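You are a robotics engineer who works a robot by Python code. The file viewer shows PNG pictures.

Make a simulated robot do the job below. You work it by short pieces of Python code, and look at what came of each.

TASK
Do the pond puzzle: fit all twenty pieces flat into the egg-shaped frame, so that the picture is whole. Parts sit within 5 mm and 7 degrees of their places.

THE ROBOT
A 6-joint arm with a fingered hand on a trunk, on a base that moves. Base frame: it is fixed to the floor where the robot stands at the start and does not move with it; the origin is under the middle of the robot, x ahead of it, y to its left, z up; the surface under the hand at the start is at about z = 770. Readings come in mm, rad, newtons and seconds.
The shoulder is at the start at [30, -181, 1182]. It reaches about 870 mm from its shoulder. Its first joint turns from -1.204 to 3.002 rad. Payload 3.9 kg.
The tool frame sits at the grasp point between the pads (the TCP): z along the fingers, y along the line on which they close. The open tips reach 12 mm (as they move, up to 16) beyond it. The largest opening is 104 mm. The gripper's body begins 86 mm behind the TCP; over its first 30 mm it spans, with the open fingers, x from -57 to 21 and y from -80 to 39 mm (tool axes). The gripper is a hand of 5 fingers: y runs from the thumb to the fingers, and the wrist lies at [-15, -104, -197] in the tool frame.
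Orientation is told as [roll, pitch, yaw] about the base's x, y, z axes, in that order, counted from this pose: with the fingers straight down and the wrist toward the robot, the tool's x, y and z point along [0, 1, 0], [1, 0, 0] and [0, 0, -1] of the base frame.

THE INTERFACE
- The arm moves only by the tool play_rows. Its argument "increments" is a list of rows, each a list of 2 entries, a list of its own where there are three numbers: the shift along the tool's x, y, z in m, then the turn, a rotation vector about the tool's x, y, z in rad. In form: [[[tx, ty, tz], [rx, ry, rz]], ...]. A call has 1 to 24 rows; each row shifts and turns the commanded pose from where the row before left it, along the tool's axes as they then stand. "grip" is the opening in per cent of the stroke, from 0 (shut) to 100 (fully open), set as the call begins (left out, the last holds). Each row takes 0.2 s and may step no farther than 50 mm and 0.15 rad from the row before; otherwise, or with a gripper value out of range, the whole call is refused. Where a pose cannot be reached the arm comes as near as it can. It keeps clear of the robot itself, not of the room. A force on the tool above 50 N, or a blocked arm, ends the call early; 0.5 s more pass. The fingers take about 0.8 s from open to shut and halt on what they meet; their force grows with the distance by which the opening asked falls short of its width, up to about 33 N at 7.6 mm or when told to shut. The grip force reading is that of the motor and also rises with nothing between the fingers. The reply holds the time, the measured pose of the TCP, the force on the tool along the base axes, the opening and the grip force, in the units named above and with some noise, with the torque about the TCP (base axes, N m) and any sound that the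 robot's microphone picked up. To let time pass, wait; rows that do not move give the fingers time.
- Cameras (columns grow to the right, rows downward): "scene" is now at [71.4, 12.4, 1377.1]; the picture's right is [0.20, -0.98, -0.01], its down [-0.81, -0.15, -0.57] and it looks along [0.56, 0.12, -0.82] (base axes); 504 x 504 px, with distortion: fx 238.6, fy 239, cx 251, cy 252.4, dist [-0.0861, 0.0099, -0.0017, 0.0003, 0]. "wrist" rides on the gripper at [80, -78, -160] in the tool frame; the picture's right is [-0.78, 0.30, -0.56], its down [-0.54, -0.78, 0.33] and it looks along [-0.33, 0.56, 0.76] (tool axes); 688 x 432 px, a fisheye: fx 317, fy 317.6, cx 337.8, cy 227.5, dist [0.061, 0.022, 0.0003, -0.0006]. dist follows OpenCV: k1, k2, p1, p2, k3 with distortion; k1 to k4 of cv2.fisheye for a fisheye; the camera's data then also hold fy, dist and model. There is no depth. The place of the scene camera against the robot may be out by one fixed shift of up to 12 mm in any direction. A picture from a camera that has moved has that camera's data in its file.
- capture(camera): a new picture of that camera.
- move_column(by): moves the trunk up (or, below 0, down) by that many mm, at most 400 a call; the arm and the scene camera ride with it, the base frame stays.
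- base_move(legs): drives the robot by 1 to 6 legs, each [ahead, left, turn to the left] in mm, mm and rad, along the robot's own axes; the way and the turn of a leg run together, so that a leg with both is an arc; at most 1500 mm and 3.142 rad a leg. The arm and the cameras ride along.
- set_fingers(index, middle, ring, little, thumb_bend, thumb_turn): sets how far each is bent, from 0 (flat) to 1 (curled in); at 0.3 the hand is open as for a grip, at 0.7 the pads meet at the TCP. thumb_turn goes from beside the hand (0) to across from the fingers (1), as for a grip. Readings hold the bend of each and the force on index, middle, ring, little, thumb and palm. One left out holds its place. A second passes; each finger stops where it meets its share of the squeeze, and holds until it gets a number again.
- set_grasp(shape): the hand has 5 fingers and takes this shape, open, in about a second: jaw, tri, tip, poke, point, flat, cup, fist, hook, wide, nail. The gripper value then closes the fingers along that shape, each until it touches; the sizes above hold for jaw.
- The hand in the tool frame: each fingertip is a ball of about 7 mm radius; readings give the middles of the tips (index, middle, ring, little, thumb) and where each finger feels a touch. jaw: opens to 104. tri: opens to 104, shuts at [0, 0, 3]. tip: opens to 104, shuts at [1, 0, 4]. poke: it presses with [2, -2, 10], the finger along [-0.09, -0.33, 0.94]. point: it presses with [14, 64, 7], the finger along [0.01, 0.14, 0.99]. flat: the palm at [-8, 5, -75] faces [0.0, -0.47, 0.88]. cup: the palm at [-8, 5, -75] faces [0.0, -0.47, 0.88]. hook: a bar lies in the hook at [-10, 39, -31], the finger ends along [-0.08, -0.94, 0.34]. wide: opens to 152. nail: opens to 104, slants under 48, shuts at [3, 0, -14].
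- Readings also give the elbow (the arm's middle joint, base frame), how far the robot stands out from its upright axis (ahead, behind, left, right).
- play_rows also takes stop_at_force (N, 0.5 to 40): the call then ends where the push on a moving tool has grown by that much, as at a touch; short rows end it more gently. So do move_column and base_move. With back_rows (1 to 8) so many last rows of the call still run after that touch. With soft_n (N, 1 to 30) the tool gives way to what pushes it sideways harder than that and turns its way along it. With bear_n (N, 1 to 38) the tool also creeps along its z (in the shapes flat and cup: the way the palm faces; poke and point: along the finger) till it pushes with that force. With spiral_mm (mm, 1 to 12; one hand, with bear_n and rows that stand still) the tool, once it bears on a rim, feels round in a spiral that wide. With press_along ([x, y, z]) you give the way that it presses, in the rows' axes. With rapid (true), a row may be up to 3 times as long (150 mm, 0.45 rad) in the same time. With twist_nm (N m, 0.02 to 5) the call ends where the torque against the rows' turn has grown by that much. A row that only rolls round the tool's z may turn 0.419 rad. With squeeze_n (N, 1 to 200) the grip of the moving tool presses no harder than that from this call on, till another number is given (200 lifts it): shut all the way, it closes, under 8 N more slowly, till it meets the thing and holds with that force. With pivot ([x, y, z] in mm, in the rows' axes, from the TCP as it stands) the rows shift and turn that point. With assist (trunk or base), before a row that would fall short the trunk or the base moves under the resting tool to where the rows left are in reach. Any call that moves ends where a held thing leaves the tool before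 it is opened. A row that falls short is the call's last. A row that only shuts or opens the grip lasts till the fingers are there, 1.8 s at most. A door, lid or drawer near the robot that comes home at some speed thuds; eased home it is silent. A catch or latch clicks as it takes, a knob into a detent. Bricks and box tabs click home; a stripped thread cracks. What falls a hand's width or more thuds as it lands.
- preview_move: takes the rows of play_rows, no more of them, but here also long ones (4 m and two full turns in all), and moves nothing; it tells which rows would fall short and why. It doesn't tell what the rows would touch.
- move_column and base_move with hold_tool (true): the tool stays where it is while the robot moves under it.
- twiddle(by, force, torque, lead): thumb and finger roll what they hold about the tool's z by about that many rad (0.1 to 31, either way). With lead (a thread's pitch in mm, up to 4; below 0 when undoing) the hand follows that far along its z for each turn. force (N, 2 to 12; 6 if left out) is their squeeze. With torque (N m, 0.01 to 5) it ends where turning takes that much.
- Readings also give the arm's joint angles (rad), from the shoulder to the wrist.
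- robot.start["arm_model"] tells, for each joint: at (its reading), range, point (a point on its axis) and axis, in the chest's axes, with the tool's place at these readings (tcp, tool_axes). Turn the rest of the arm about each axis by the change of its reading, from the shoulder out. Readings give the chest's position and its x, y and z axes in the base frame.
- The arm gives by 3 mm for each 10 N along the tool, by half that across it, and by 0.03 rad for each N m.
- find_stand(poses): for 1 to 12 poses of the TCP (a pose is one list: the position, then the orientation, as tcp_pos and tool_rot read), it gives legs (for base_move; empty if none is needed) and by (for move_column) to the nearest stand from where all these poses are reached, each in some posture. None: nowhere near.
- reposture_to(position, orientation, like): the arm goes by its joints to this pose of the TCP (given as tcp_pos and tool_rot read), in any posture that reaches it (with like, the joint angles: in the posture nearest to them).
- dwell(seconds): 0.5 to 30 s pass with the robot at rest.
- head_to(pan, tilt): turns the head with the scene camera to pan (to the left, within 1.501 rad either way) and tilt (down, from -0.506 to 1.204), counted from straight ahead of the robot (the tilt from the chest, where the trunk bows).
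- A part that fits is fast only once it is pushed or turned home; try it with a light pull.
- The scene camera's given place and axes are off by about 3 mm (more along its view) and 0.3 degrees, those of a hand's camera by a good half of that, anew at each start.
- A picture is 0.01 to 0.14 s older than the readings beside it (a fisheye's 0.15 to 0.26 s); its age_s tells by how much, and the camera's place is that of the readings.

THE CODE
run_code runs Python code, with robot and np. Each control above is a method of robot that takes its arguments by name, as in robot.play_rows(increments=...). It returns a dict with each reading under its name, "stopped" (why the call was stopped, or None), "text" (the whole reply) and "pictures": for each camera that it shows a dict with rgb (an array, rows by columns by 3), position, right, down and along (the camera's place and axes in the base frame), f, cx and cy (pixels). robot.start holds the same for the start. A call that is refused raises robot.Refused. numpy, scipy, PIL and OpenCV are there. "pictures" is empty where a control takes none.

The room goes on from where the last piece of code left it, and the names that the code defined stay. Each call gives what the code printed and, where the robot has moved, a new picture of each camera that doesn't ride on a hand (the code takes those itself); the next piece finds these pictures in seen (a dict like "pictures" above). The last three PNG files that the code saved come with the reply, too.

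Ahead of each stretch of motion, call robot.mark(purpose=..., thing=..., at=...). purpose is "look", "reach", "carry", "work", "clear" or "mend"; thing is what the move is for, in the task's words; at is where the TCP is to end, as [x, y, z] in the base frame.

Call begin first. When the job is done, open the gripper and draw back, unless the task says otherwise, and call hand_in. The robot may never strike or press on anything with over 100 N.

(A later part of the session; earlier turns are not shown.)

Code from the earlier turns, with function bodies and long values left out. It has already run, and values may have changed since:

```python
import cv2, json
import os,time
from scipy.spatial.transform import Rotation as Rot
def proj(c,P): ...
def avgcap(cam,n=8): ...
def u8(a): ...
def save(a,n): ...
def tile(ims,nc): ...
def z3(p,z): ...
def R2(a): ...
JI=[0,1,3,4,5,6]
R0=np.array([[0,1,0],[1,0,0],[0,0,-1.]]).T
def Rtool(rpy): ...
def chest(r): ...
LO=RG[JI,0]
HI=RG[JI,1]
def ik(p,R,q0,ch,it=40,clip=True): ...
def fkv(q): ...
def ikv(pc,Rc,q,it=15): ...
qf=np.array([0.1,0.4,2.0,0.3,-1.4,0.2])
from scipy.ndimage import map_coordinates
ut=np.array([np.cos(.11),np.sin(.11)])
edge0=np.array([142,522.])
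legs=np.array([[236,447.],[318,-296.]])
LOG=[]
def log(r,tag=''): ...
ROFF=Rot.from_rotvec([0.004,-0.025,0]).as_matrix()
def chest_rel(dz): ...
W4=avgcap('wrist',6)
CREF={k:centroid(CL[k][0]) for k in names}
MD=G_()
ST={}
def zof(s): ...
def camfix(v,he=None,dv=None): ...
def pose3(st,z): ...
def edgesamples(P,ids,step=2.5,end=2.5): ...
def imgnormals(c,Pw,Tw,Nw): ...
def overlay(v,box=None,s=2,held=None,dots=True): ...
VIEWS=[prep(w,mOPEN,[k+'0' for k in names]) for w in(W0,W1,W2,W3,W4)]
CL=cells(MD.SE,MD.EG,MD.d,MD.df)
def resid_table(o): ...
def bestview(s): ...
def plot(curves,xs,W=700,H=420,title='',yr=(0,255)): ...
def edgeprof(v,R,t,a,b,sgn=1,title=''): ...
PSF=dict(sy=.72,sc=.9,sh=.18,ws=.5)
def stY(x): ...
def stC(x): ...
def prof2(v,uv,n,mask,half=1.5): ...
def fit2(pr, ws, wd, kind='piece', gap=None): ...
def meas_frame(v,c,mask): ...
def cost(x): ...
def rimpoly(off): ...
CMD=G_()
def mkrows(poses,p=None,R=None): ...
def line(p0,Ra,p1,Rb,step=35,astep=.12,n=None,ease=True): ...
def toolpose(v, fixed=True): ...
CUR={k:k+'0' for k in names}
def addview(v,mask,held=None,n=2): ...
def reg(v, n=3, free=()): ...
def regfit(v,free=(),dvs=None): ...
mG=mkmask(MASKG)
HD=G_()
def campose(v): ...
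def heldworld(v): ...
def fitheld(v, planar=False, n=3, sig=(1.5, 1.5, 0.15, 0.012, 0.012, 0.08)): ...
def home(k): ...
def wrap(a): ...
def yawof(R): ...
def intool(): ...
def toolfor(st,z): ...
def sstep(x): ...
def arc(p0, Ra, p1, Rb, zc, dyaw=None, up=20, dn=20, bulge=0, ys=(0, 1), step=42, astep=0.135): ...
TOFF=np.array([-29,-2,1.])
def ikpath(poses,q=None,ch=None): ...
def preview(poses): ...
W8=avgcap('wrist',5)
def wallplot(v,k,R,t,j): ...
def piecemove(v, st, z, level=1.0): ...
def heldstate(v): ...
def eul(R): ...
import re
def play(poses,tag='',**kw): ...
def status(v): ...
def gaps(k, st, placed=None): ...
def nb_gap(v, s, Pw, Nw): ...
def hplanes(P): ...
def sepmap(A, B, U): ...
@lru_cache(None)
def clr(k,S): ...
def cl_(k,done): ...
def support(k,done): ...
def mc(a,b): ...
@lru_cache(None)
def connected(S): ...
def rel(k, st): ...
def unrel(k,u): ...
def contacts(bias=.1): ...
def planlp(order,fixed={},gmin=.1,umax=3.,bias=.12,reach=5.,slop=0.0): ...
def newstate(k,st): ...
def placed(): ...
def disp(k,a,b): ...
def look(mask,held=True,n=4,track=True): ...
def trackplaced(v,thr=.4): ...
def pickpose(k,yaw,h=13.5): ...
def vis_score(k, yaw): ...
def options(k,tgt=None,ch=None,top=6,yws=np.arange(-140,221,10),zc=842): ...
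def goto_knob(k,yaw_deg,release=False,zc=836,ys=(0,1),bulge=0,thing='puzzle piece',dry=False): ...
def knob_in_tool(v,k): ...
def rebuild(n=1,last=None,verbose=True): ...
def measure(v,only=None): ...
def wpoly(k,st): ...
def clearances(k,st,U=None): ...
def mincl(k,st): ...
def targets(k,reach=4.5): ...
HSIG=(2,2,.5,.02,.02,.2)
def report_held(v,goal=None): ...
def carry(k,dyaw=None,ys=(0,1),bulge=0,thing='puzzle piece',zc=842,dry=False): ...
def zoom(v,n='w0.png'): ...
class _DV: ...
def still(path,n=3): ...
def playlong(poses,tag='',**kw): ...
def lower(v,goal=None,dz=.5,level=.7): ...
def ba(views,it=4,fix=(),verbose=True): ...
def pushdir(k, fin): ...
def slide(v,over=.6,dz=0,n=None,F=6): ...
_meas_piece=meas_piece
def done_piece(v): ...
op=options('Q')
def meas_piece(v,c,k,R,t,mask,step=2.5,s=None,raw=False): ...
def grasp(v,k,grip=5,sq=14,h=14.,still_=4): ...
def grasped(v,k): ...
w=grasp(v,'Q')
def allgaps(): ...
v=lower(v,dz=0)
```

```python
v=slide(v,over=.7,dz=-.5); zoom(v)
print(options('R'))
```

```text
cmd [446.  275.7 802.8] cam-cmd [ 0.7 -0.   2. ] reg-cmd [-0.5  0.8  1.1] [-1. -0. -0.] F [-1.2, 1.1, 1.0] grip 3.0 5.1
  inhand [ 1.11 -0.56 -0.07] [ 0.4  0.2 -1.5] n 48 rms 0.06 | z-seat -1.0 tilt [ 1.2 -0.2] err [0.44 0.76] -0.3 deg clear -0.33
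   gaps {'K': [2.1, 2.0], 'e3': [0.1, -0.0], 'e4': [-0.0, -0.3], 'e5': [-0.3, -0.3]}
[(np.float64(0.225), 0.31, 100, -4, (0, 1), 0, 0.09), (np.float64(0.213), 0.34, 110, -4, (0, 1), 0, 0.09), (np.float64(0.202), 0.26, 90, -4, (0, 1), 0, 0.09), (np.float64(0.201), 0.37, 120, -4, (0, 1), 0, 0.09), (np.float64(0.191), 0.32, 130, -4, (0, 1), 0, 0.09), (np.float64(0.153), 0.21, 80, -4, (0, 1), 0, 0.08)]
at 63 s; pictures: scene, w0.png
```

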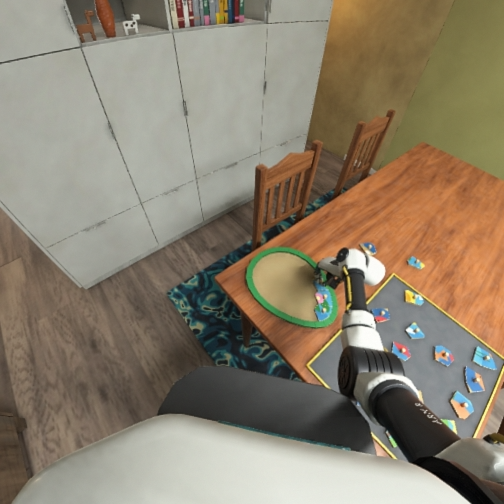

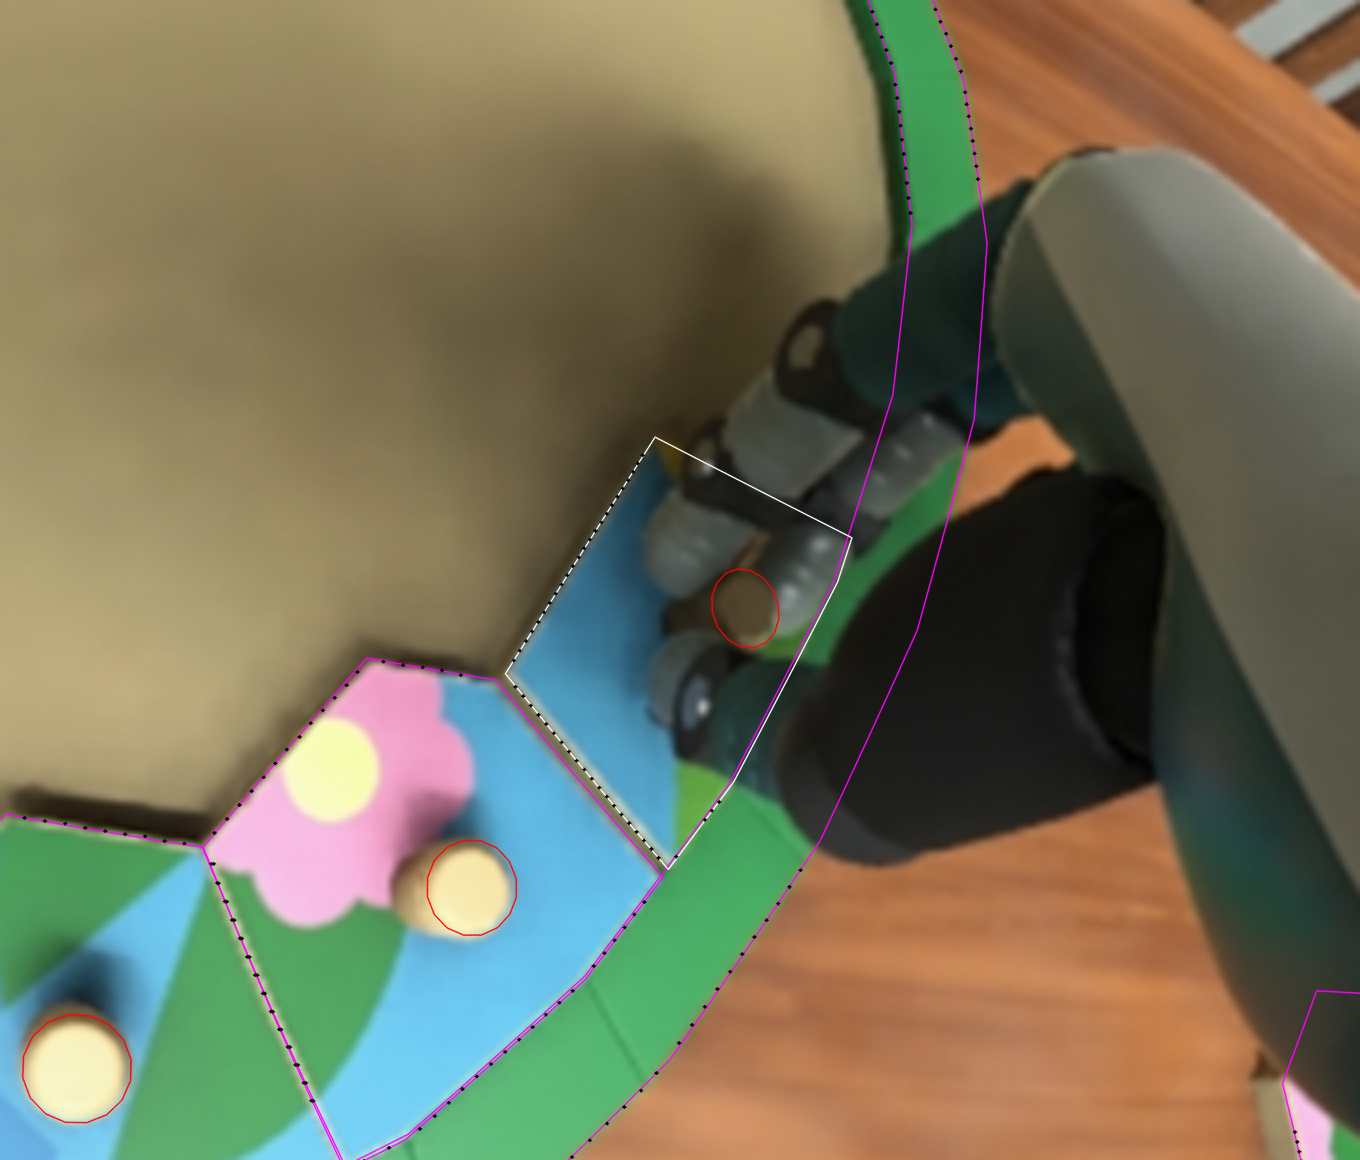

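```python
def onfloor(v):
    # refit the held piece as lying flat on the frame's floor
    keep=(HD.R0,HD.t0,HD.R,HD.t); R,t=heldworld(v); p,Rc=campose(v); st=heldstate(v)[0]
    t=p+(t-p)*(MD.zp-p[2])/(t[2]-p[2]); R,_=pose3(st,0); HD.R=HD.R0=Rc@R; HD.t=HD.t0=Rc@(t-p)
    fitheld(v,True,3); HD.R0,HD.t0=HD.R,HD.t
    return heldstate(v)[0]
def slide(v,over=.6,dz=-.4,n=None,F=6,goal=None):
    k=HD.k; goal=(HD.fin+np.r_[pushdir(k,HD.fin)*over,0]) if goal is None else goal
    if heldstate(v)[1]<MD.zp+.3: onfloor(v)
    pb,Rb=piecemove(v,goal,MD.zp+dz,level=.5); n=n or max(1,int(np.ceil(np.linalg.norm(pb-CMD.p)/2)))
    play(still(line(CMD.p,CMD.R,pb,Rb,n=n,ease=False)),'slide',stop_at_force=F)
    v=look(mG); st,z=report_held(v,HD.fin); st=onfloor(v); print('   flat: err',(st-HD.fin)[:2].round(2),np.degrees(wrap(st[2]-HD.fin[2])).round(1),'gaps',gaps(k,st)); return v
st=onfloor(v); print(gaps('Q',st),rel('Q',st)); done_piece(v)
def fetch(k,yaw,thing,dyaw=None,ys=(0,1),bulge=0,gys=(0,1),gb=0,release=True):
    v=goto_knob(k,yaw,release=release,thing=thing,ys=gys,bulge=gb)
    if v is None: return None
    rebuild(1,1); d=knob_in_tool(v,k); print('  knob',d.round(1))
    if np.abs(d-[0,1.8,42]).max()>6: save(overlay(v),'w0.png'); return v
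    w=grasp(v,k,grip=0,sq=12); zoom(w,'w1.png')
    targets(k); v=carry(k,thing=thing,dyaw=dyaw,ys=ys,bulge=bulge)
    if v is not None: rebuild(1,2); targets(k); report_held(v,HD.drop); zoom(v)
    return v
v=fetch('R',100,'dark blue puzzle piece')
```

```text
{'K': [1.8, 1.7], 'e3': [0.2, 0.1], 'e4': [0.1, -0.2], 'e5': [-0.2, -0.2]} [ 0.199  0.365 -0.008]
  cmd [300.2 -79.3 828.1] cam-cmd [-2.   1.   1.3] reg-cmd [-1.  -0.   1.7] [ 4. -5.  1.] F [0.3, 0.6, 0.1] grip 0.0 31.9
  BA n 11447 px 0.096 EG [165.05 118.46   0.2 ]; d [0.31]; df [0.44]; zr [786.45]; wr [21.12]; zt [786.09]; zb [779.92]; zp [788.74]; he [-0.85  1.66 -0.29  4.58 -4.16 -2.25]; fr [361.96 327.07  -1.46]
  knob [-0.9  1.1 43.6]
  grip 10.8 3.8 [10.0, 5.2, 0.0, 0.0, 7.2, 0.0] [-0.6, 0.7, 2.9] 71.8
  grasp turned it 7.0 deg; sd [0.056 0.064 0.003] n 50 rms 0.08 in tool [-0.3 -0.4 13.5]
  plan R final [ 0.013 -0.115 -0.   ] drop off [-0.6   4.35 -0.01] clear 2.51 viol 0.0 last [2.5, 1.1, 1.5, 1.7]
   final gaps {'N': [-0.0, 0.5], 'e20': [0.3, 0.3], 'e21': [0.3, 0.3], 'e22': [0.4, 0.4]}
rows 15 margin [0.45 0.42 0.41 0.39 0.36 0.38 0.41 0.46 0.51 0.39 0.31 0.27 0.26 0.26 0.27] row 10, 11, 12, 13 (row 10: the arm would meet the robot's body; short by 9.0 mm and 0.0 rad; another posture of the arm reaches the last pose; with assist the robot looks for a place from which the rows are in reach)
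at 72 s; pictures: scene, w1.png
```

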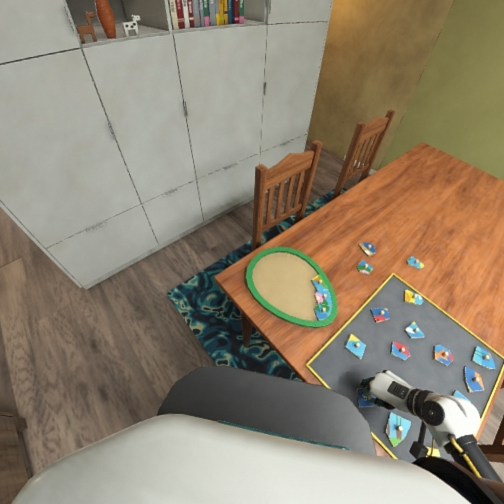

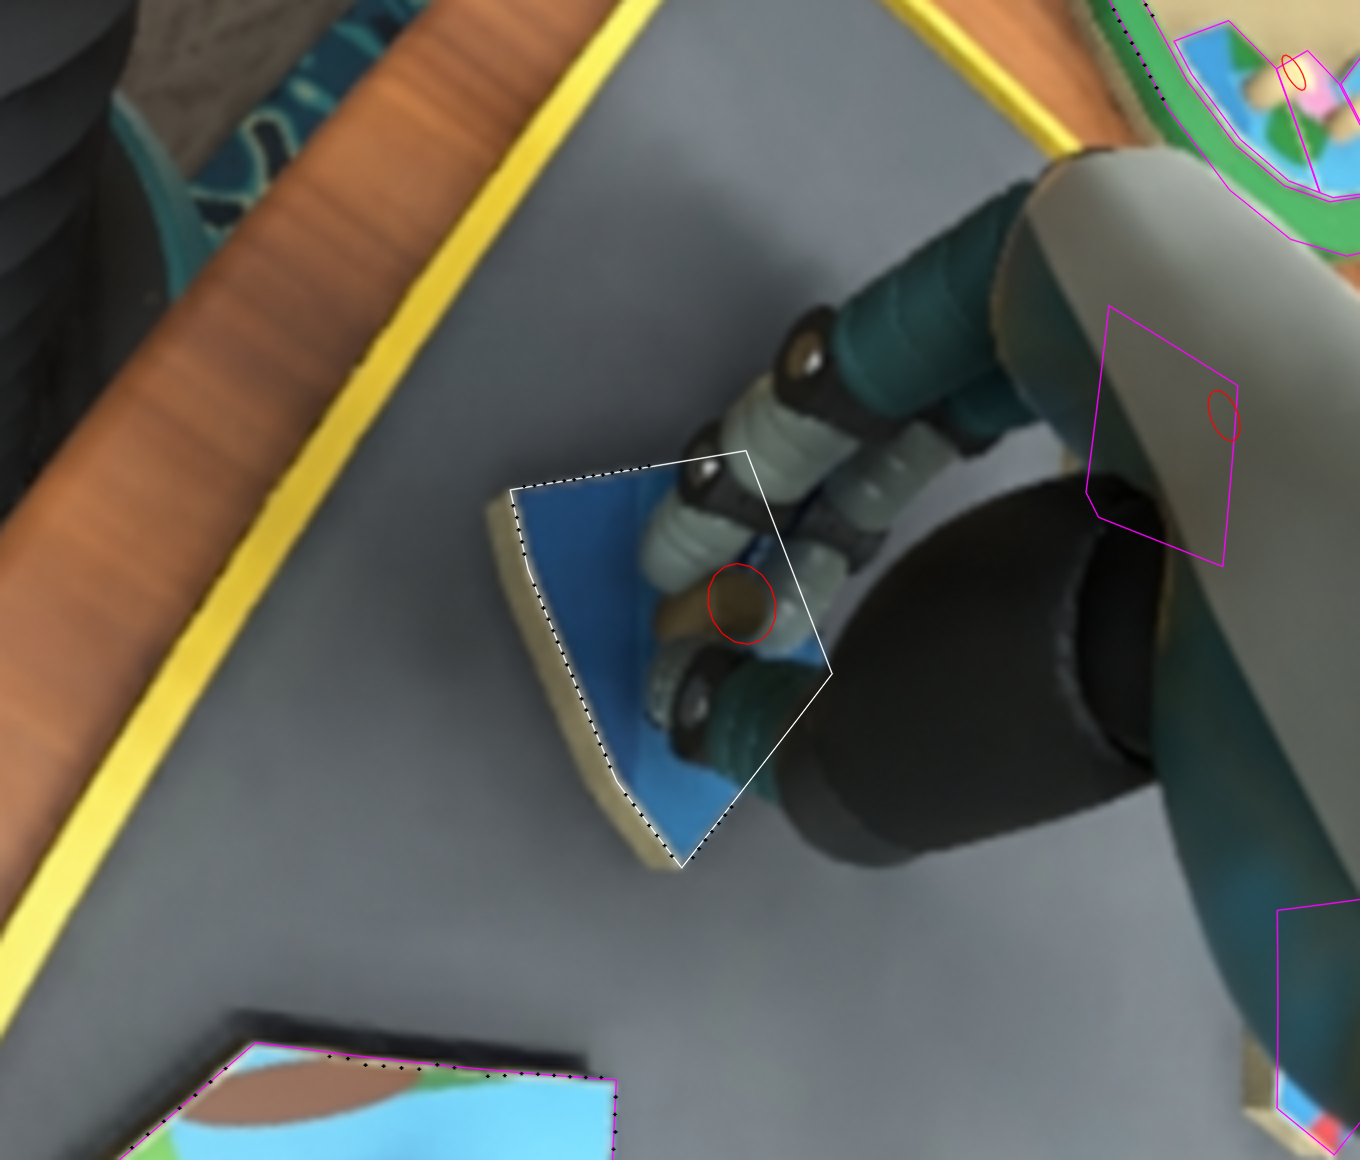

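```python
def carry(k,dyaw=None,ys=(0,1),bulge=0,thing='puzzle piece',zc=842,dry=False):
    p1,Rb=toolfor(HD.drop,MD.zp+14); d=wrap(yawof(Rb)-yawof(CMD.R))
    if dyaw is not None: d=np.radians(dyaw)+wrap(d-np.radians(dyaw))
    for ys_,bl,zc_ in [(ys,bulge,zc)]+[(a,b,z) for z in(zc,836) for b in(-30,-60,-100,0,40) for a in((0,1),(0,.7),(.3,1))]:
        path=arc(CMD.p,CMD.R,p1,Rb,zc_,dyaw=d,up=22,dn=18,ys=ys_,bulge=bl,step=44,astep=.14); Q,mg=ikpath(path)
        if mg.min()<-.1: pv='model'; continue
        pv=preview(path)
        if not pv: break
    if dry or pv: print('rows',len(path),'margin',mg.round(2),pv); return None
    print('  carry',ys_,bl,zc_,'margin',mg.min().round(2),'end',mg[-1].round(2))
    robot.mark(purpose='carry',thing=thing,at=[float(x) for x in toolfor(HD.fin,MD.zp)[0]])
    playlong(path,'carry'); v=look(mG); fitheld(v,sig=HSIG); return v
v=carry('R',thing='dark blue puzzle piece')
if v is not None: rebuild(1,2); targets('R'); report_held(v,HD.drop); zoom(v); allgaps()
```

```text
rows 15 margin [0.45 0.43 0.41 0.38 0.35 0.35 0.37 0.42 0.4  0.33 0.29 0.27 0.26 0.26 0.27] row 9, 10, 11, 12, 13 (row 9: the arm would meet the robot's body; short by 6.0 mm and 0.0 rad; another posture of the arm reaches the last pose; with assist the robot looks for a place from which the rows are in reach)
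at 72 s; pictures: scene
```

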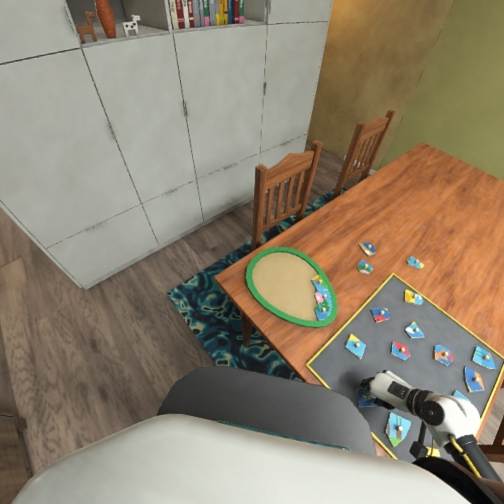

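```python
SC=[]
t0=time.time()
for x,y in((330,215),(300,260),(380,250),(290,150),(340,330),(280,60),(450,300),(420,380),(520,330)):
  for yw in(20,50,80,110,140):
    for z in(805,845):
        R=Rtool([0,0,np.radians(yw)]); mid=np.array([470,40,845.]); Rm=Rtool([0,0,np.radians((yw+100)/2)])
        path=[(CMD.p+[0,0,40],CMD.R),(mid,Rm),(mid+[0,40,0],R),(np.array([x,y,z],float),R)]
        dense=line(*path[0],*path[1])+line(*path[1],*path[2])+line(*path[2],*path[3]); Q,mg=ikpath(dense)
        if mg.min()<0: continue
        pv=robot.preview_move(increments=mkrows(path)).get('would fall short') or ''
        if pv=='' or ('row 4 (' in pv[:8] and 'body' in pv): SC.append((Q[-1],pv!='',x,y,z,yw,pv))
print(time.time()-t0,len(SC))
for q,b,*o in sorted(SC,key=lambda s:s[0][1]): print(q.round(2),'HIT' if b else '',o[:4],re.findall(r'short by ([\d.]+)',o[4]))
```

```text
18.518604278564453 63
[ 0.26 -0.4   1.16 -0.42 -0.81  0.09] HIT [340, 330, 805, 50] ['179.0']
[-0.26 -0.39  1.96 -0.2  -1.07 -0.26] HIT [290, 150, 845, 50] ['107.0']
[ 0.15 -0.37  1.39 -0.7  -1.02  0.6 ] HIT [380, 250, 845, 20] ['155.0']
[-0.04 -0.36  1.73 -0.25 -1.06 -0.16] HIT [330, 215, 845, 50] ['116.0']
[-0.47 -0.35  1.91 -0.56 -0.83  0.43] HIT [280, 60, 805, 20] ['151.0']
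[ 0.64 -0.35  0.61 -0.82 -0.87  1.  ] HIT [420, 380, 845, 20] ['178.0']
[ 0.07 -0.34  1.67  0.07 -1.23 -0.68] HIT [300, 260, 845, 80] ['100.0']
[ 0.16 -0.34  1.25 -0.72 -0.91  0.7 ] HIT [380, 250, 805, 20] ['159.0']
[-0.26 -0.34  1.83 -0.18 -0.94 -0.22] HIT [290, 150, 805, 50] ['110.0']
[-0.04 -0.32  1.6  -0.23 -0.94 -0.12] HIT [330, 215, 805, 50] ['118.0']
[ 0.75 -0.31  0.26 -0.95 -0.7   1.25] HIT [420, 380, 805, 20] ['177.0']
[ 0.31 -0.31  1.34  0.07 -1.13 -0.6 ] HIT [340, 330, 845, 80] ['72.0']
[ 0.07 -0.31  1.55  0.1  -1.11 -0.69] HIT [300, 260, 805, 80] ['100.0']
[ 0.58 -0.3   0.83 -0.32 -0.81  0.15] HIT [420, 380, 845, 50] ['110.0']
[ 0.32 -0.29  1.2   0.1  -1.   -0.62] HIT [340, 330, 805, 80] ['68.0']
[ 0.64 -0.27  0.59 -0.35 -0.63  0.23] HIT [420, 380, 805, 50] ['103.0']
[ 0.14 -0.27  1.53 -0.2  -1.05 -0.09] HIT [380, 250, 845, 50] ['90.0']
[ 0.44 -0.27  1.02 -0.63 -0.96  0.72] HIT [450, 300, 845, 20] ['86.0']
[ 0.14 -0.25  1.4  -0.19 -0.92 -0.06] HIT [380, 250, 805, 50] ['92.0']
[ 0.46 -0.24  0.84 -0.68 -0.83  0.83] HIT [450, 300, 805, 20] ['80.0']
[ 0.2  -0.21  1.57  0.38 -1.49 -1.09] HIT [300, 260, 845, 110] ['17.0']
[ 0.46 -0.21  1.19  0.4  -1.35 -1.09]  [340, 330, 845, 110] []
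[ 0.67 -0.2   0.8   0.21 -0.94 -0.6 ]  [420, 380, 845, 80] []
[ 0.2  -0.19  1.44  0.41 -1.38 -1.14] HIT [300, 260, 805, 110] ['10.0']
[ 0.49 -0.19  1.02  0.43 -1.23 -1.15]  [340, 330, 805, 110] []
[ 0.03 -0.19  1.75  0.21 -1.28 -0.66] HIT [330, 215, 845, 80] ['53.0']
[-0.48 -0.19  2.16 -0.02 -1.05 -0.22] HIT [280, 60, 845, 50] ['64.0']
[ 0.76 -0.18  0.51  0.28 -0.74 -0.67]  [420, 380, 805, 80] []
[ 0.42 -0.18  1.16 -0.13 -0.95 -0.02]  [450, 300, 845, 50] []
[ 0.03 -0.17  1.63  0.24 -1.15 -0.69] HIT [330, 215, 805, 80] ['54.0']
[-0.19 -0.17  1.99  0.25 -1.3  -0.68] HIT [290, 150, 845, 80] ['48.0']
[ 0.76 -0.17  0.47 -0.61 -0.76  0.87]  [520, 330, 845, 20] []
[ 0.37 -0.17  1.35  0.52 -1.73 -1.51]  [300, 260, 845, 140] []
[ 0.43 -0.17  1.   -0.13 -0.81 -0.  ]  [450, 300, 805, 50] []
[ 0.7  -0.17  0.81  0.54 -1.52 -1.58]  [340, 330, 845, 140] []
[-0.47 -0.16  2.02 -0.01 -0.92 -0.2 ] HIT [280, 60, 805, 50] ['65.0']
[ 0.39 -0.16  1.2   0.52 -1.62 -1.58]  [300, 260, 805, 140] []
[ 0.85 -0.15  0.4   0.59 -1.3  -1.72]  [340, 330, 805, 140] []
[-0.19 -0.15  1.87  0.28 -1.18 -0.71] HIT [290, 150, 805, 80] ['50.0']
[ 0.21 -0.13  1.54  0.26 -1.23 -0.63]  [380, 250, 845, 80] []
[ 0.22 -0.12  1.4   0.29 -1.11 -0.67]  [380, 250, 805, 80] []
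[ 0.72 -0.1   0.65 -0.04 -0.75 -0.02]  [520, 330, 845, 50] []
[ 0.16 -0.07  1.64  0.53 -1.52 -1.08]  [330, 215, 845, 110] []
[ 0.5  -0.07  1.12  0.34 -1.1  -0.66]  [450, 300, 845, 80] []
[ 0.17 -0.06  1.51  0.54 -1.41 -1.14]  [330, 215, 805, 110] []
[ 0.53 -0.06  0.94  0.38 -0.96 -0.72]  [450, 300, 805, 80] []
[ 0.33 -0.05  1.42  0.63 -1.78 -1.51]  [330, 215, 845, 140] []
[ 0.35 -0.04  1.27  0.62 -1.67 -1.59]  [330, 215, 805, 140] []
[ 0.36 -0.03  1.38  0.57 -1.46 -1.11]  [380, 250, 845, 110] []
[ 0.37 -0.03  1.23  0.58 -1.34 -1.18]  [380, 250, 805, 110] []
[-0.06 -0.02  1.9   0.58 -1.55 -1.06] HIT [290, 150, 845, 110] ['11.0']
[-0.06 -0.02  1.78  0.58 -1.45 -1.13] HIT [290, 150, 805, 110] ['11.0']
[ 0.6  -0.02  0.86  0.65 -1.54 -1.69]  [380, 250, 805, 140] []
[ 0.56 -0.02  1.07  0.65 -1.68 -1.59]  [380, 250, 845, 140] []
[ 0.1  -0.    1.6   0.67 -1.74 -1.55]  [290, 150, 805, 140] []
[ 0.1  -0.    1.74  0.69 -1.84 -1.47]  [290, 150, 845, 140] []
[ 0.72  0.    0.79  0.63 -1.27 -1.25]  [450, 300, 845, 110] []
[-0.42  0.07  2.04  0.46 -1.1  -0.66]  [280, 60, 805, 80] []
[-0.42  0.09  2.17  0.45 -1.21 -0.59]  [280, 60, 845, 80] []
[-0.12  0.2   1.83  0.87 -1.71 -1.51]  [280, 60, 805, 140] []
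[-0.29  0.21  1.96  0.79 -1.36 -1.08]  [280, 60, 805, 110] []
[-0.13  0.24  1.96  0.92 -1.77 -1.4 ]  [280, 60, 845, 140] []
[-0.3   0.25  2.09  0.81 -1.43 -0.98]  [280, 60, 845, 110] []
at 72 s; pictures: scene
```

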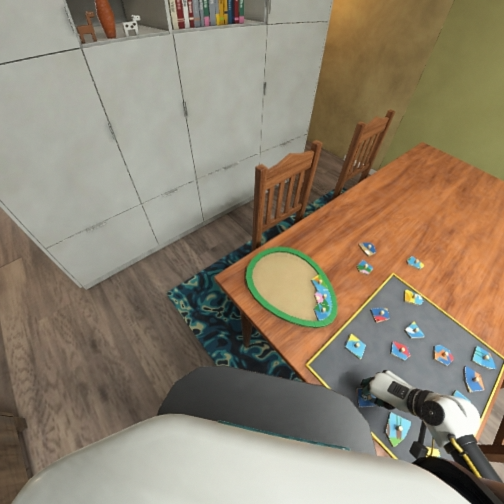

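```python
def margins(q):
    q=np.atleast_2d(q); m=np.minimum(q-LO,HI-q); m[:,2]=np.minimum(m[:,2],(q[:,2]-.25)*.7)
    m[:,1]=np.minimum(m[:,1],2*(q[:,1]-np.interp(q[:,0],[-.05,.2,.35],[.02,-.14,-.21])))
    return np.minimum(m.min(1),-q[:,4]-.12)
def ikpath(poses,q=None,ch=None):
    ch=chest(LOG[-1]) if ch is None else ch; q=np.array(LOG[-1]['joint angles'])[JI] if q is None else q
    c2=(ch[0]+ch[1]@TOFF,ch[1]@ROFF); Q=[];E=[]
    for p,R in poses:
        q,e=ik(p,R,q,c2,it=25,clip=False); Q.append(q);E.append(e)
    Q=np.array(Q); mg=margins(Q); mg[np.array(E)>1e-3]=-9
    return Q,mg
def options(k,tgt=None,ch=None,top=6,yws=np.arange(-140,221,10),zc=842):
    tgt=home(k) if tgt is None else tgt; d0=wrap(tgt[2]-ST[CUR[k]][2]); ch=chest(LOG[-1]) if ch is None else ch; h=np.arctan2(ch[1][1,0],ch[1][0,0])
    c2=(ch[0]+ch[1]@TOFF,ch[1]@ROFF); out=[]
    for d in [d0]+([d0-np.sign(d0)*2*np.pi] if abs(d0)>2.0 else []):
        y=np.radians(yws); a=np.r_[ST[CUR[k]][:2],zof(CUR[k])+13.5]; b=np.r_[tgt[:2],MD.zp+13.5]
        for ys in((0,1),(0,.6),(.4,1)):
          for bl in(0,-70):
            q=np.tile(qf,(len(y),1)); q[:,5]=-(y-h)+.3; mg=np.full(len(y),9.); dd=b[:2]-a[:2]; nn=np.array([-dd[1],dd[0]])/np.linalg.norm(dd)
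            for j,u in enumerate(np.r_[0,np.linspace(0,1,11),1]):
                p=np.r_[a[:2]+u*dd+bl*np.sin(np.pi*u)*nn,a[2] if j==0 else (b[2] if j==12 else zc)]; w=np.clip((u-ys[0])/(ys[1]-ys[0]),0,1)
                Rc=c2[1].T@Rot.from_euler('z',(y+d*w)[:,None]).as_matrix()@R0
                q,e=ikv(np.tile((p-c2[0])@c2[1],(len(y),1)),Rc,q,25 if j==0 else 8)
                m=margins(q); m[e>2e-3]=-9; mg=np.minimum(mg,m)
            for i in np.where(mg>-.08)[0]: out.append((min(mg[i],.3)-.02*(ys!=(0,1))-.02*(bl!=0),float(round(mg[i],2)),int(yws[i]),round(np.degrees(d)),ys,bl))
    best={}
    for o in out:
        if (o[2],o[3]) not in best or o[0]>best[o[2],o[3]][0]: best[o[2],o[3]]=o
    cy=np.degrees(yawof(CMD.R)); res=[]
    for o in best.values():
        vs=vis_score(k,np.radians(o[2])); res.append((float(round(o[0]-vs*.6-abs(o[2]-cy)/900-abs(o[3])/1500,3)),)+o[1:]+(float(round(vs,2)),))
    return sorted(res,reverse=True)[:top]
gx=np.arange(-220,801,30.);gy=np.arange(-900,60,30.);yaws=np.arange(-200,161,12)
G=np.array([(x,y) for x in gx for y in gy]); TABM={}; t0=time.time()
for dz in(-280,-200,-100,0,80,160):
    c=chest_rel(dz); c2=(c[0]+c[1]@TOFF,c[1]@ROFF); T=np.zeros((len(G),len(yaws)))
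    for j,y in enumerate(yaws):
        q=np.tile(qf,(len(G),1)); q[:,5]=-np.radians(y)+.3; Rc=np.tile(c2[1].T@Rtool([0,0,np.radians(y)]),(len(G),1,1)); m=9
        for z,it in((802,22),(836,5)):
            q,e=ikv((z3(G,z)-c2[0])@c2[1],Rc,q,it); mm=margins(q); mm[e>2e-3]=-.3; m=np.minimum(m,mm)
        T[:,j]=np.maximum(m,-.3)
    TABM[dz]=T.reshape(len(gx),len(gy),-1)
print(time.time()-t0)
def marg(b,h,dz,p,yw):
    q=(np.array(p[:2])-b)@R2(h)
    c=np.stack([np.full(len(yw),(q[0]-gx[0])/30),np.full(len(yw),(q[1]-gy[0])/30),(yw-np.degrees(h)-yaws[0])/12])
    return map_coordinates(TABM[dz],c,order=1,cval=-.3)
YW=np.arange(-160,240,6.)
def standtable(ks,dzs=(160,80,0,-100,-200,-280),dmin=235):
    res=[]
    for dz in dzs:
      for h in np.arange(0.33,1.75,.15):
        for d in (dmin,dmin+35,dmin+75,dmin+125):
          for by in range(-130,500,35):
            b=np.array([142-(d-(522-by)*.11)/.994,by],float)
            if np.linalg.norm(legs-b,axis=1).min()<355: continue
            both={};pk={};pl={}
            for k in ks:
                a=marg(b,h,dz,ST[k+'0'],YW); dd=np.degrees(wrap(home(k)[2]-ST[k+'0'][2])); t=home(k)
                c=marg(b,h,dz,t,YW+dd); pl[k]=c.max()
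                if abs(dd)>115: c=np.maximum(c,marg(b,h,dz,t,YW+dd-np.sign(dd)*360))
                both[k]=np.minimum(a,c).max(); pk[k]=a.max()
            res.append((dz,float(round(h,2)),d,round(b[0]),by,both,pk,pl))
    return res
RES=standtable('RBCFJGOTPSEIMLDAH'); print(time.time()-t0)
def show(r,thr=.08): return r[:5],''.join(k for k,m in r[5].items() if m>thr),''.join(k for k,m in r[6].items() if m>thr)
for r in sorted(RES,key=lambda r:-sum(min(m,.2)+.2 for m in r[5].values() if m>.08))[:10]: print(show(r))
for k in 'RBCFJGOTPSEIMLDAH':
    r=max(RES,key=lambda r:r[5][k]); r2=max(RES,key=lambda r:r[6][k]); print(k,round(r[5][k],2),show(r),sum(x[5][k]>.08 for x in RES),'pick',round(r2[6][k],2),r2[:5])
```

```text
45.665974378585815
57.45198059082031
((160, 1.08, 235, -34, -25), 'RFJGOSML', 'RFJGOSEIMLDH')
((160, 0.93, 270, -77, 45), 'RFJGOPSM', 'RFJGOPSIMLH')
((160, 0.78, 270, -100, 255), 'RFJGOTPM', 'RFJGOTPM')
((160, 1.23, 310, -109, -25), 'RFJGOMH', 'RFJGOIMLH')
((160, 1.08, 270, -69, -25), 'RFJGOPM', 'RFJGOPSIMLH')
((160, 1.23, 360, -164, 10), 'RFJGOMH', 'RFJGOMLH')
((160, 0.93, 310, -129, 150), 'RFJGOPM', 'RFJGOPSML')
((160, 0.63, 310, -140, 255), 'RFJOTSM', 'RFJOTPSM')
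((160, 1.23, 310, -113, 10), 'RFJGOMH', 'RFJGOIMLH')
((160, 1.23, 360, -160, -25), 'RFJGOMH', 'RFJGOMLH')
R 0.68 ((160, 0.63, 360, -179, 150), 'RFO', 'RFJOTPSM') 481 pick 0.86 (160, 0.48, 360, -171, 80)
B 0.65 ((80, 1.53, 235, -26, -95), 'BGD', 'BFGMD') 716 pick 0.85 (0, 0.93, 235, -57, 185)
C 0.08 ((-200, 1.38, 235, -30, -60), 'C', 'BCA') 1 pick 0.22 (-200, 1.38, 235, -30, -60)
F 0.72 ((160, 1.23, 310, -117, 45), 'RFJGOM', 'RFJGOMH') 864 pick 0.87 (0, 1.08, 360, -152, -95)
J 0.57 ((160, 0.78, 235, -65, 255), 'BFJOPM', 'BFJGOPML') 628 pick 0.87 (80, 0.33, 270, -96, 220)
G 0.57 ((80, 1.23, 235, -22, -130), 'BFJGMH', 'RBFJGEMDH') 441 pick 0.86 (0, 0.48, 235, -57, 185)
O 0.45 ((160, 0.78, 270, -104, 290), 'RFJGOM', 'RFJGOPM') 196 pick 0.86 (80, 0.33, 360, -171, 80)
T 0.41 ((160, 0.78, 360, -183, 185), 'RFJOTM', 'RFJOTPM') 120 pick 0.86 (160, 0.48, 360, -148, -130)
P 0.36 ((160, 0.78, 270, -92, 185), 'RFJGPM', 'RFJGOPSMLH') 69 pick 0.86 (160, 0.48, 270, -57, -130)
S 0.42 ((80, 0.33, 360, -206, 395), 'RS', 'RSM') 114 pick 0.86 (160, 0.48, 360, -160, -25)
E -0.3 ((-100, 0.63, 235, -65, 255), 'B', 'BFGIDAH') 0 pick 0.83 (0, 0.78, 235, -22, -130)
I 0.12 ((80, 1.08, 360, -152, -95), 'RFJGOIH', 'RFJGOPIMLH') 1 pick 0.86 (0, 0.48, 235, -30, -60)
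M 0.56 ((160, 1.38, 235, -30, -60), 'BFJGM', 'RBFJGMDH') 511 pick 0.86 (80, 0.33, 360, -194, 290)
L 0.22 ((80, 0.93, 235, -38, 10), 'BFJGL', 'BFJGEIMLDH') 13 pick 0.87 (80, 0.48, 310, -102, -95)
D 0.36 ((80, 1.23, 235, -61, 220), 'BD', 'BDA') 133 pick 0.82 (0, 0.93, 235, -42, 45)
A 0.2 ((80, 1.68, 235, -38, 10), 'A', 'BA') 13 pick 0.72 (-200, 1.08, 235, -57, 185)
H 0.4 ((80, 1.23, 235, -22, -130), 'BFJGMH', 'RBFJGEMDH') 32 pick 0.86 (80, 0.63, 235, -26, -95)
at 72 s; pictures: none, as the robot has not moved
```

```python
ims=[]
sel=[w for w in VIEWS if w is W4 or w is W8]+[VIEWS[11],VIEWS[-1],VIEWS[-2],VIEWS[-6]]
for w in sel:
    c=camfix(w); m=u8(255*(np.clip(w['rgb'],0,255)/255)**.6).copy()
    for z,col in((770,(255,0,0)),(870,(0,255,0))):
        for rad in(150,200):
            a=np.linspace(0,2*np.pi,90); P=np.c_[-34.6+rad*np.cos(a),-15.7+rad*np.sin(a),np.full(90,z)]; d=P-c['position']; ok=d@c['along']/np.linalg.norm(d,axis=1)>.2
            for q in proj(c,P)[ok]: cv2.circle(m,(int(q[0]),int(q[1])),1,col,-1)
    ims.append(m)
save(tile(ims,2),'a1.png')
def hint(p,yaw):
    r=robot.preview_move(increments=mkrows([(CMD.p+[0,0,60],CMD.R),(np.array(p,float),Rtool([0,0,yaw]))])); return r.get('would fall short')
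for x in(700,740,780,820,850,880,910):
    p=np.array([-34.6,-15.7])+R2(.783)@[x,-170]; print(x,hint([*p,795],.783))
```

```text
700 row 2 (row 2: the arm is stretched; short by 52.0 mm and 0.087 rad; the last pose is in reach with the trunk moved by -150.0 mm; with assist the robot looks for a place from which the rows are in reach)
740 row 2 (row 2: the arm is stretched; short by 92.0 mm and 0.157 rad; the last pose is in reach with the trunk moved by -250.0 mm; with assist the robot looks for a place from which the rows are in reach)
780 row 2 (row 2: the arm is stretched; short by 131.0 mm and 0.209 rad; the last pose is in reach with the trunk moved by -300.0 mm; with assist the robot looks for a place from which the rows are in reach)
820 row 2 (row 2: the arm is stretched; short by 173.0 mm and 0.262 rad; the last pose is in reach with the trunk moved by -400.0 mm; with assist the robot looks for a place from which the rows are in reach)
850 row 2 (row 2: the arm is stretched; short by 203.0 mm and 0.297 rad; the last pose is in reach with the trunk moved by -400.0 mm; with assist the robot looks for a place from which the rows are in reach)
880 row 2 (row 2: the arm is stretched; short by 234.0 mm and 0.332 rad; no clear posture reaches the last pose from here; it does with the base 100.0 mm ahead and 0.0 to the left and the trunk moved by -300.0; with assist the robot looks for a place from which the rows are in reach)
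910 row 2 (row 2: the arm is stretched; short by 265.0 mm and 0.349 rad; no clear posture reaches the last pose from here; it does with the base 200.0 mm ahead and 0.0 to the left and the trunk moved by -300.0; with assist the robot looks for a place from which the rows are in reach)
at 72 s; pictures: scene, a1.png
```

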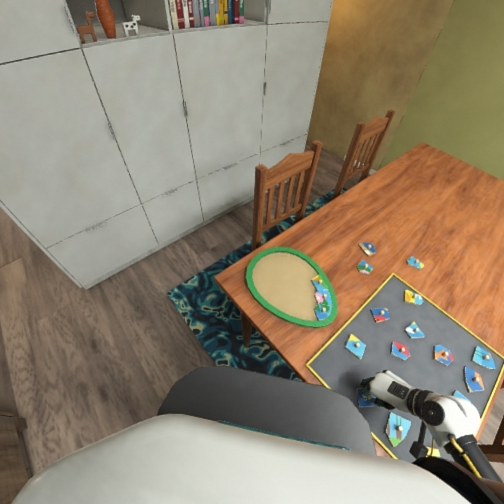

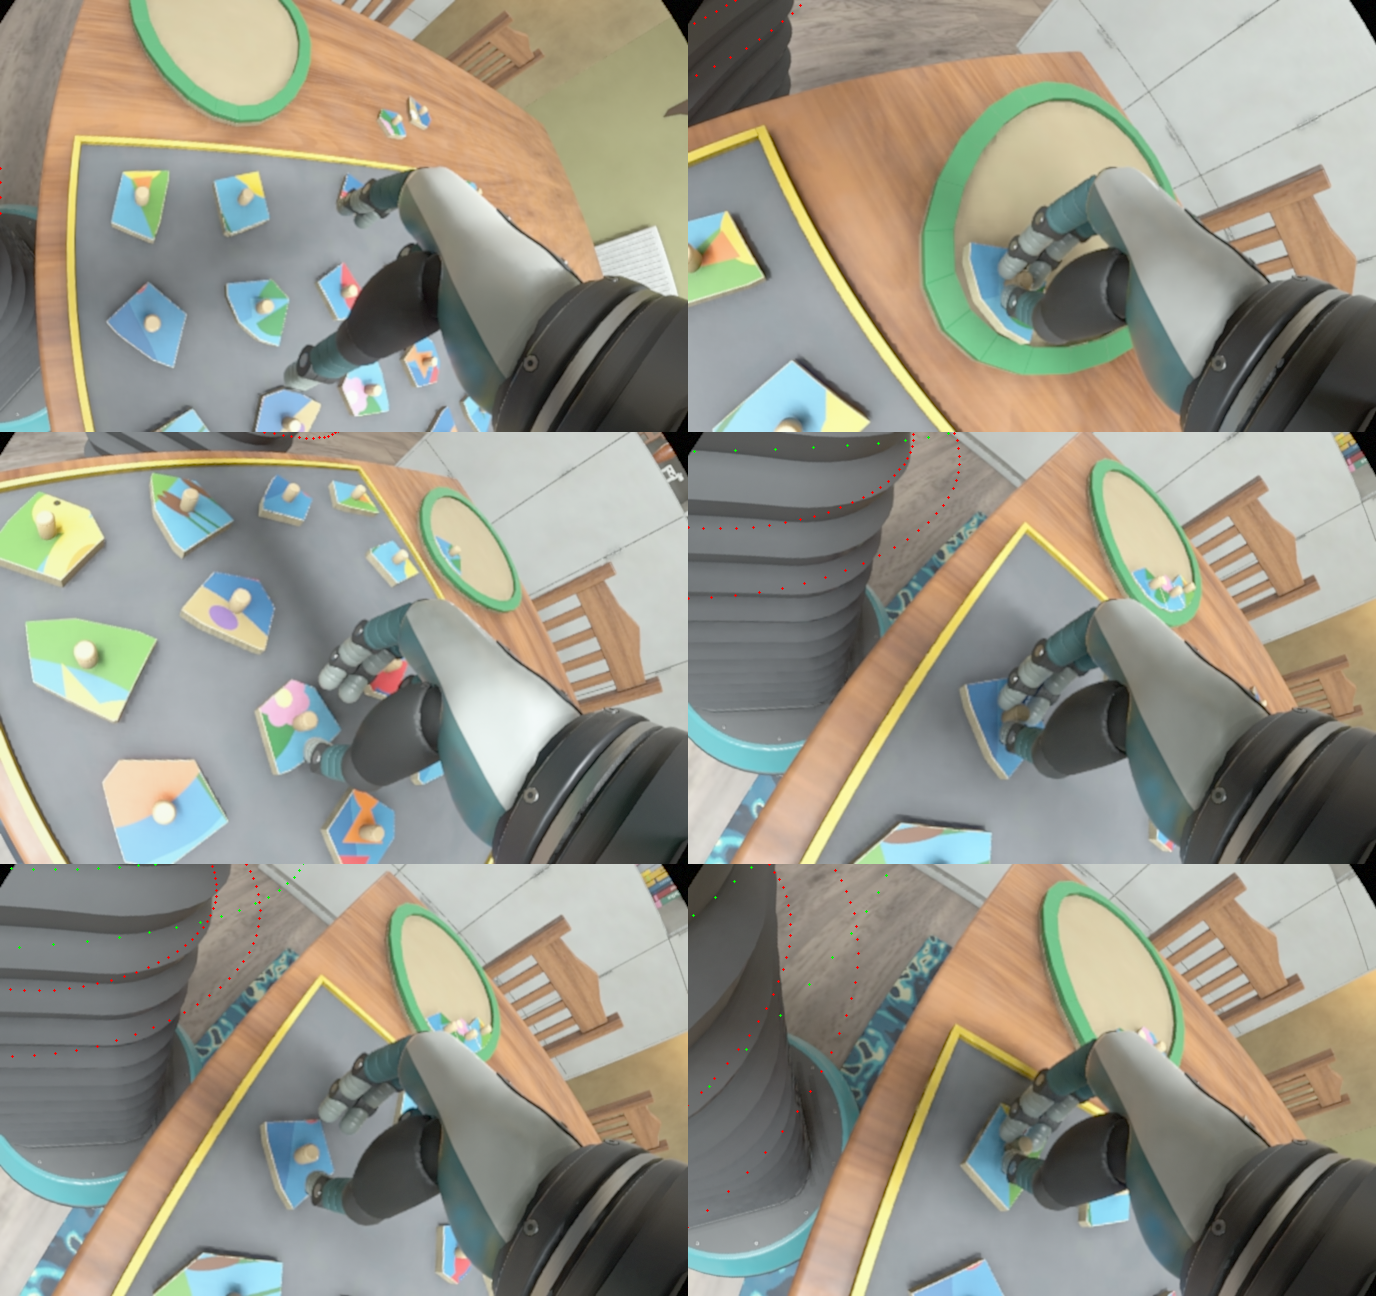

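```python
t0=time.time(); TABM={}
for dz in(-190,-100,0,80,160):
    c=chest_rel(dz); c2=(c[0]+c[1]@TOFF,c[1]@ROFF); T=np.zeros((len(G),len(yaws)))
    for j,y in enumerate(yaws):
        q=np.tile(qf,(len(G),1)); q[:,5]=-np.radians(y)+.3; Rc=np.tile(c2[1].T@Rtool([0,0,np.radians(y)]),(len(G),1,1)); m=9
        for z,it in((800,22),(834,5)):
            q,e=ikv((z3(G,z)-c2[0])@c2[1],Rc,q,it); ez=(fkv(q)[2][:,2]@c2[1].T+c2[0])[:,2]
            mm=np.minimum(margins(q),(ez-860)/200); mm[e>2e-3]=-.3; m=np.minimum(m,mm)
        T[:,j]=np.maximum(m,-.3)
    TABM[dz]=T.reshape(len(gx),len(gy),-1)
def dmin(h): return np.interp(h,[.1,.5,.7,1.1,1.3,1.6],[215,235,248,248,238,238])
STANDS=[]
for dz in TABM:
  for h in np.arange(0.33,1.6,.15):
    for dd in (0,35,75,120):
      for by in range(-130,400,40):
        b=np.array([142-(dmin(h)+dd-(522-by)*.11)/.994,by],float)
        if np.linalg.norm(legs-b,axis=1).min()>=365: STANDS.append((*b,h,dz))
STANDS=np.array(STANDS); print(len(STANDS),time.time()-t0)
def margall(p,yw):
    out=np.zeros((len(STANDS),len(yw)))
    for dz in TABM:
        m=STANDS[:,3]==dz; S=STANDS[m]; d=np.array(p[:2])-S[:,:2]; cs,sn=np.cos(S[:,2]),np.sin(S[:,2]); qx=d[:,0]*cs+d[:,1]*sn; qy=-d[:,0]*sn+d[:,1]*cs
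        c=np.broadcast_arrays(((qx-gx[0])/30)[:,None],((qy-gy[0])/30)[:,None],(yw[None]-np.degrees(S[:,2])[:,None]-yaws[0])/12)
        out[m]=map_coordinates(TABM[dz],c,order=1,cval=-.3)
    return out
def tcost(A,B):
    d=np.linalg.norm(A[:,None,:2]-B[None,:,:2],axis=2); dh=np.abs(A[:,None,2]-B[None,:,2]); dz=np.abs(A[:,None,3]-B[None,:,3])
    return (((d>3)|(dh>.01))*3+d/120+dh*2.5+(dz>3)*2+dz/80).astype(np.float32)
TT_=tcost(STANDS,STANDS)
def plan_stands(order,cur,held=None,mp=.1,mq=.14):
    cost=tcost(np.array([cur]),STANDS)[0]; hist=[]; yw=np.arange(-150,231,10.); first=True
    for k in order:
        t=home(k)
        if held is not None and first:
            b=margall(t,np.array([held]))[:,0]; cost=np.where(b>mq,cost+np.maximum(0,.3-b)*3,1e6); hist.append((k,None)); first=False; continue
        if first: pre=cost; arg0=np.arange(len(cost))
        else: X=cost[:,None]+TT_; arg0=X.argmin(0); pre=X.min(0)
        first=False
        dd=np.degrees(wrap(t[2]-ST[k+'0'][2])); A=margall(ST[k+'0'],yw); best=np.full(len(cost),1e6); info=np.zeros((len(cost),5))
        for d in [dd]+([dd-np.sign(dd)*360] if abs(dd)>115 else []):
            B=margall(t,yw+d)
            for j in range(len(yw)):
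                ia=np.where(A[:,j]>mp)[0]; ib=np.where(B[:,j]>mq)[0]
                if not len(ia) or not len(ib): continue
                X=(pre[ia]+np.maximum(0,.25-A[ia,j])*3)[:,None]+TT_[np.ix_(ia,ib)]*1.15; a=X.argmin(0); c=X.min(0)+np.maximum(0,.3-B[ib,j])*3+abs(d)/200
                m=c<best[ib]; best[ib[m]]=c[m]; info[ib[m]]=np.c_[ia[a[m]],np.full(m.sum(),yw[j]),np.full(m.sum(),d),A[ia[a[m]],j],B[ib[m],j]]
        cost=best; hist.append((k,(info,arg0)))
    s=int(cost.argmin()); out=[]; tot=cost.min()
    for k,hh in hist[::-1]:
        if hh is None: out.append((k,None,STANDS[s].round(2))); continue
        i=hh[0][s]; a=int(i[0]); out.append((k,STANDS[a].round(2),STANDS[s].round(2),i[1:].round(2))); s=int(hh[1][a])
    print('total',round(tot,1))
    for o in out[::-1]: print(*o)
    return out[::-1]
py=np.degrees(yawof(toolfor(HD.drop,MD.zp)[1])); print(py)
PLAN=plan_stands('RBCFJGOTPSEIMLDAH',[-34.6,-15.7,.783,160],held=py); print(time.time()-t0)
```

```text
2280 29.856114387512207
88.15628652888496
total 79.5
R None [-50.94  70.     1.23 160.  ]
B [-50.94  70.     1.23 160.  ] [-50.94  70.     1.23 160.  ] [-10.   128.13   0.3    0.68]
C [ -50.94   70.      1.23 -190.  ] [-50.94  70.     1.23 160.  ] [-10.   135.62   0.11   0.82]
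F [-50.94  70.     1.23 160.  ] [-50.94  70.     1.23 160.  ] [-60.   155.42   0.3    0.45]
J [-68.44 -90.     1.23 160.  ] [-68.44 -90.     1.23 160.  ] [-50.   193.6    0.29   0.42]
G [-68.44 -90.     1.23 160.  ] [-68.44 -90.     1.23 160.  ] [ 30.   -18.97   0.37   0.31]
O [-68.44 -90.     1.23 160.  ] [-68.44 -90.     1.23 160.  ] [ 210.   -120.06    0.41    0.31]
T [-39.77 -90.     1.08 160.  ] [-39.77 -90.     1.08 160.  ] [-70.   125.71   0.12   0.25]
P [-39.77 -90.     1.08 160.  ] [-48.62 -10.     1.08 160.  ] [ 210.   -135.86    0.25    0.29]
S [-48.62 -10.     1.08 160.  ] [-48.62 -10.     1.08  80.  ] [-70.   146.87   0.2    0.38]
E [-39.77 -90.     0.93  80.  ] [-191.48  190.      0.93   80.  ] [  50.   -108.35    0.11    0.18]
I [-39.77 -90.     0.93  80.  ] [-74.98 -90.     1.08  80.  ] [90.   17.67  0.37  0.16]
M [-74.98 -90.     1.08  80.  ] [-74.98 -90.     1.08  80.  ] [ 160.   -111.18    0.29    0.2 ]
L [-74.98 -90.     1.08  80.  ] [-64.22 190.     1.23  80.  ] [160.    -5.64   0.24   0.49]
D [-64.22 190.     1.23  80.  ] [-64.22 190.     1.23  80.  ] [-60.   223.25   0.21   0.48]
A [-64.22 190.     1.23  80.  ] [-149.53 -130.      1.23   80.  ] [20.   13.44  0.13  0.23]
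H [-149.53 -130.      1.23   80.  ] [-149.53 -130.      1.23   80.  ] [ 60.   -46.69   0.29   0.33]
33.685614824295044
at 72 s; pictures: none, as the robot has not moved
```

```python
def base_legs(wps,**kw):
    b0=np.array(LOG[-1]['robot x, y, heading'],float); b=b0.copy(); L=[]
    for w in wps:
        d=(np.array(w[:2])-b[:2])@R2(b[2]); L.append([float(d[0]),float(d[1]),float(w[2]-b[2])]); b=np.array(w,float)
    r=log(robot.base_move(legs=L,**kw),'base'); b1=np.array(r['robot x, y, heading'])
    if r['stopped']: print('  base stop:',r['stopped']); CMD.p=np.array(r['tcp_pos'],float); CMD.R=Rtool(r['tool_rot'])
    elif not kw.get('hold_tool'):
        Rz=Rot.from_rotvec([0,0,b1[2]-b0[2]]).as_matrix(); CMD.p=Rz@(CMD.p-np.r_[b0[:2],0])+np.r_[b1[:2],0]; CMD.R=Rz@CMD.R
    LOG[-1]['cmd']=(CMD.p.copy(),CMD.R.copy())
    print('  base',b1,'d',round((edge0-b1[:2])@ut),'cmd',CMD.p.round(1),'read',r['tcp_pos'],'t',r['time']); return r
def cmdcheck():
    r=robot.preview_move(increments=[[[0,0,0],[0,0,0]]]); a=np.array(r['fingertips at the last pose, as now bent (base frame)']); b=np.array(LOG[-1]['fingertips'])@CMD.R.T+CMD.p
    print('  cmd check',(a-b).mean(0).round(1))
robot.mark(purpose='carry',thing='dark blue puzzle piece',at=[float(x) for x in toolfor(HD.fin,MD.zp)[0]])
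play(line(CMD.p,CMD.R,CMD.p+[8,0,46],CMD.R,n=3),'lift')
r=base_legs([(-62,25,.98),(-51,70,1.23)]); cmdcheck()
v=carry('R',thing='dark blue puzzle piece')
if v is not None: rebuild(1,2); targets('R'); report_held(v,HD.drop); zoom(v); allgaps()
```

```text
base [-54.7    62.      1.233] d 246 cmd [282.9 153.8 844.5] read [275.4, 156.1, 843.1] t 75.3
  cmd check [-6.5  3.2  0.5]
  carry (0, 1) 0 842 margin 0.36 end 0.54
  BA n 11991 px 0.096 EG [165.1  118.49   0.2 ]; d [0.31]; df [0.45]; zr [786.43]; wr [21.12]; zt [786.08]; zb [779.91]; zp [788.73]; he [-0.88  1.73 -0.3   4.39 -4.45 -2.37]; fr [361.91 327.07  -1.46]
  plan R final [ 0.039 -0.095 -0.   ] drop off [-0.6   4.35 -0.01] clear 2.54 viol 0.0 last [2.5, 1.2, 1.5, 1.7]
   final gaps {'N': [0.0, 0.5], 'e20': [0.3, 0.3], 'e21': [0.4, 0.4], 'e22': [0.4, 0.4]}
  cmd [330.2 213.  816.3] cam-cmd [-8.   2.   2.4] reg-cmd [-7.3  2.3  1.8] [ 4. -5. -4.] F [0.6, -0.9, -0.2] grip 8.5 2.8
  inhand [-0.79 -0.22  0.24] [ 0.9 -1.8  6.8] n 49 rms 0.10 | z-seat 16.1 tilt [-1.4  1.3] err [-7.28  2.88] 6.5 deg clear -4.09
   K2 [ 0.841 -0.621 -0.005] {'Q': [1.6, 1.8], 'N': [0.1, 0.4], 'e1': [0.2, 0.2], 'e2': [0.5, 0.3], 'e3': [0.5, 0.4]}
   N3 [ 0.223 -0.519 -0.011] {'K': [0.4, 0.1], 'e22': [0.2, 0.1], 'e23': [0.4, 0.1], 'e0': [0.4, 0.2], 'e1': [0.5, 0.3]}
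   Q1 [ 0.199  0.365 -0.008] {'K': [1.8, 1.6], 'e3': [0.3, 0.1], 'e4': [0.2, -0.2], 'e5': [-0.1, -0.2]}
at 79 s; pictures: scene, w0.png
```

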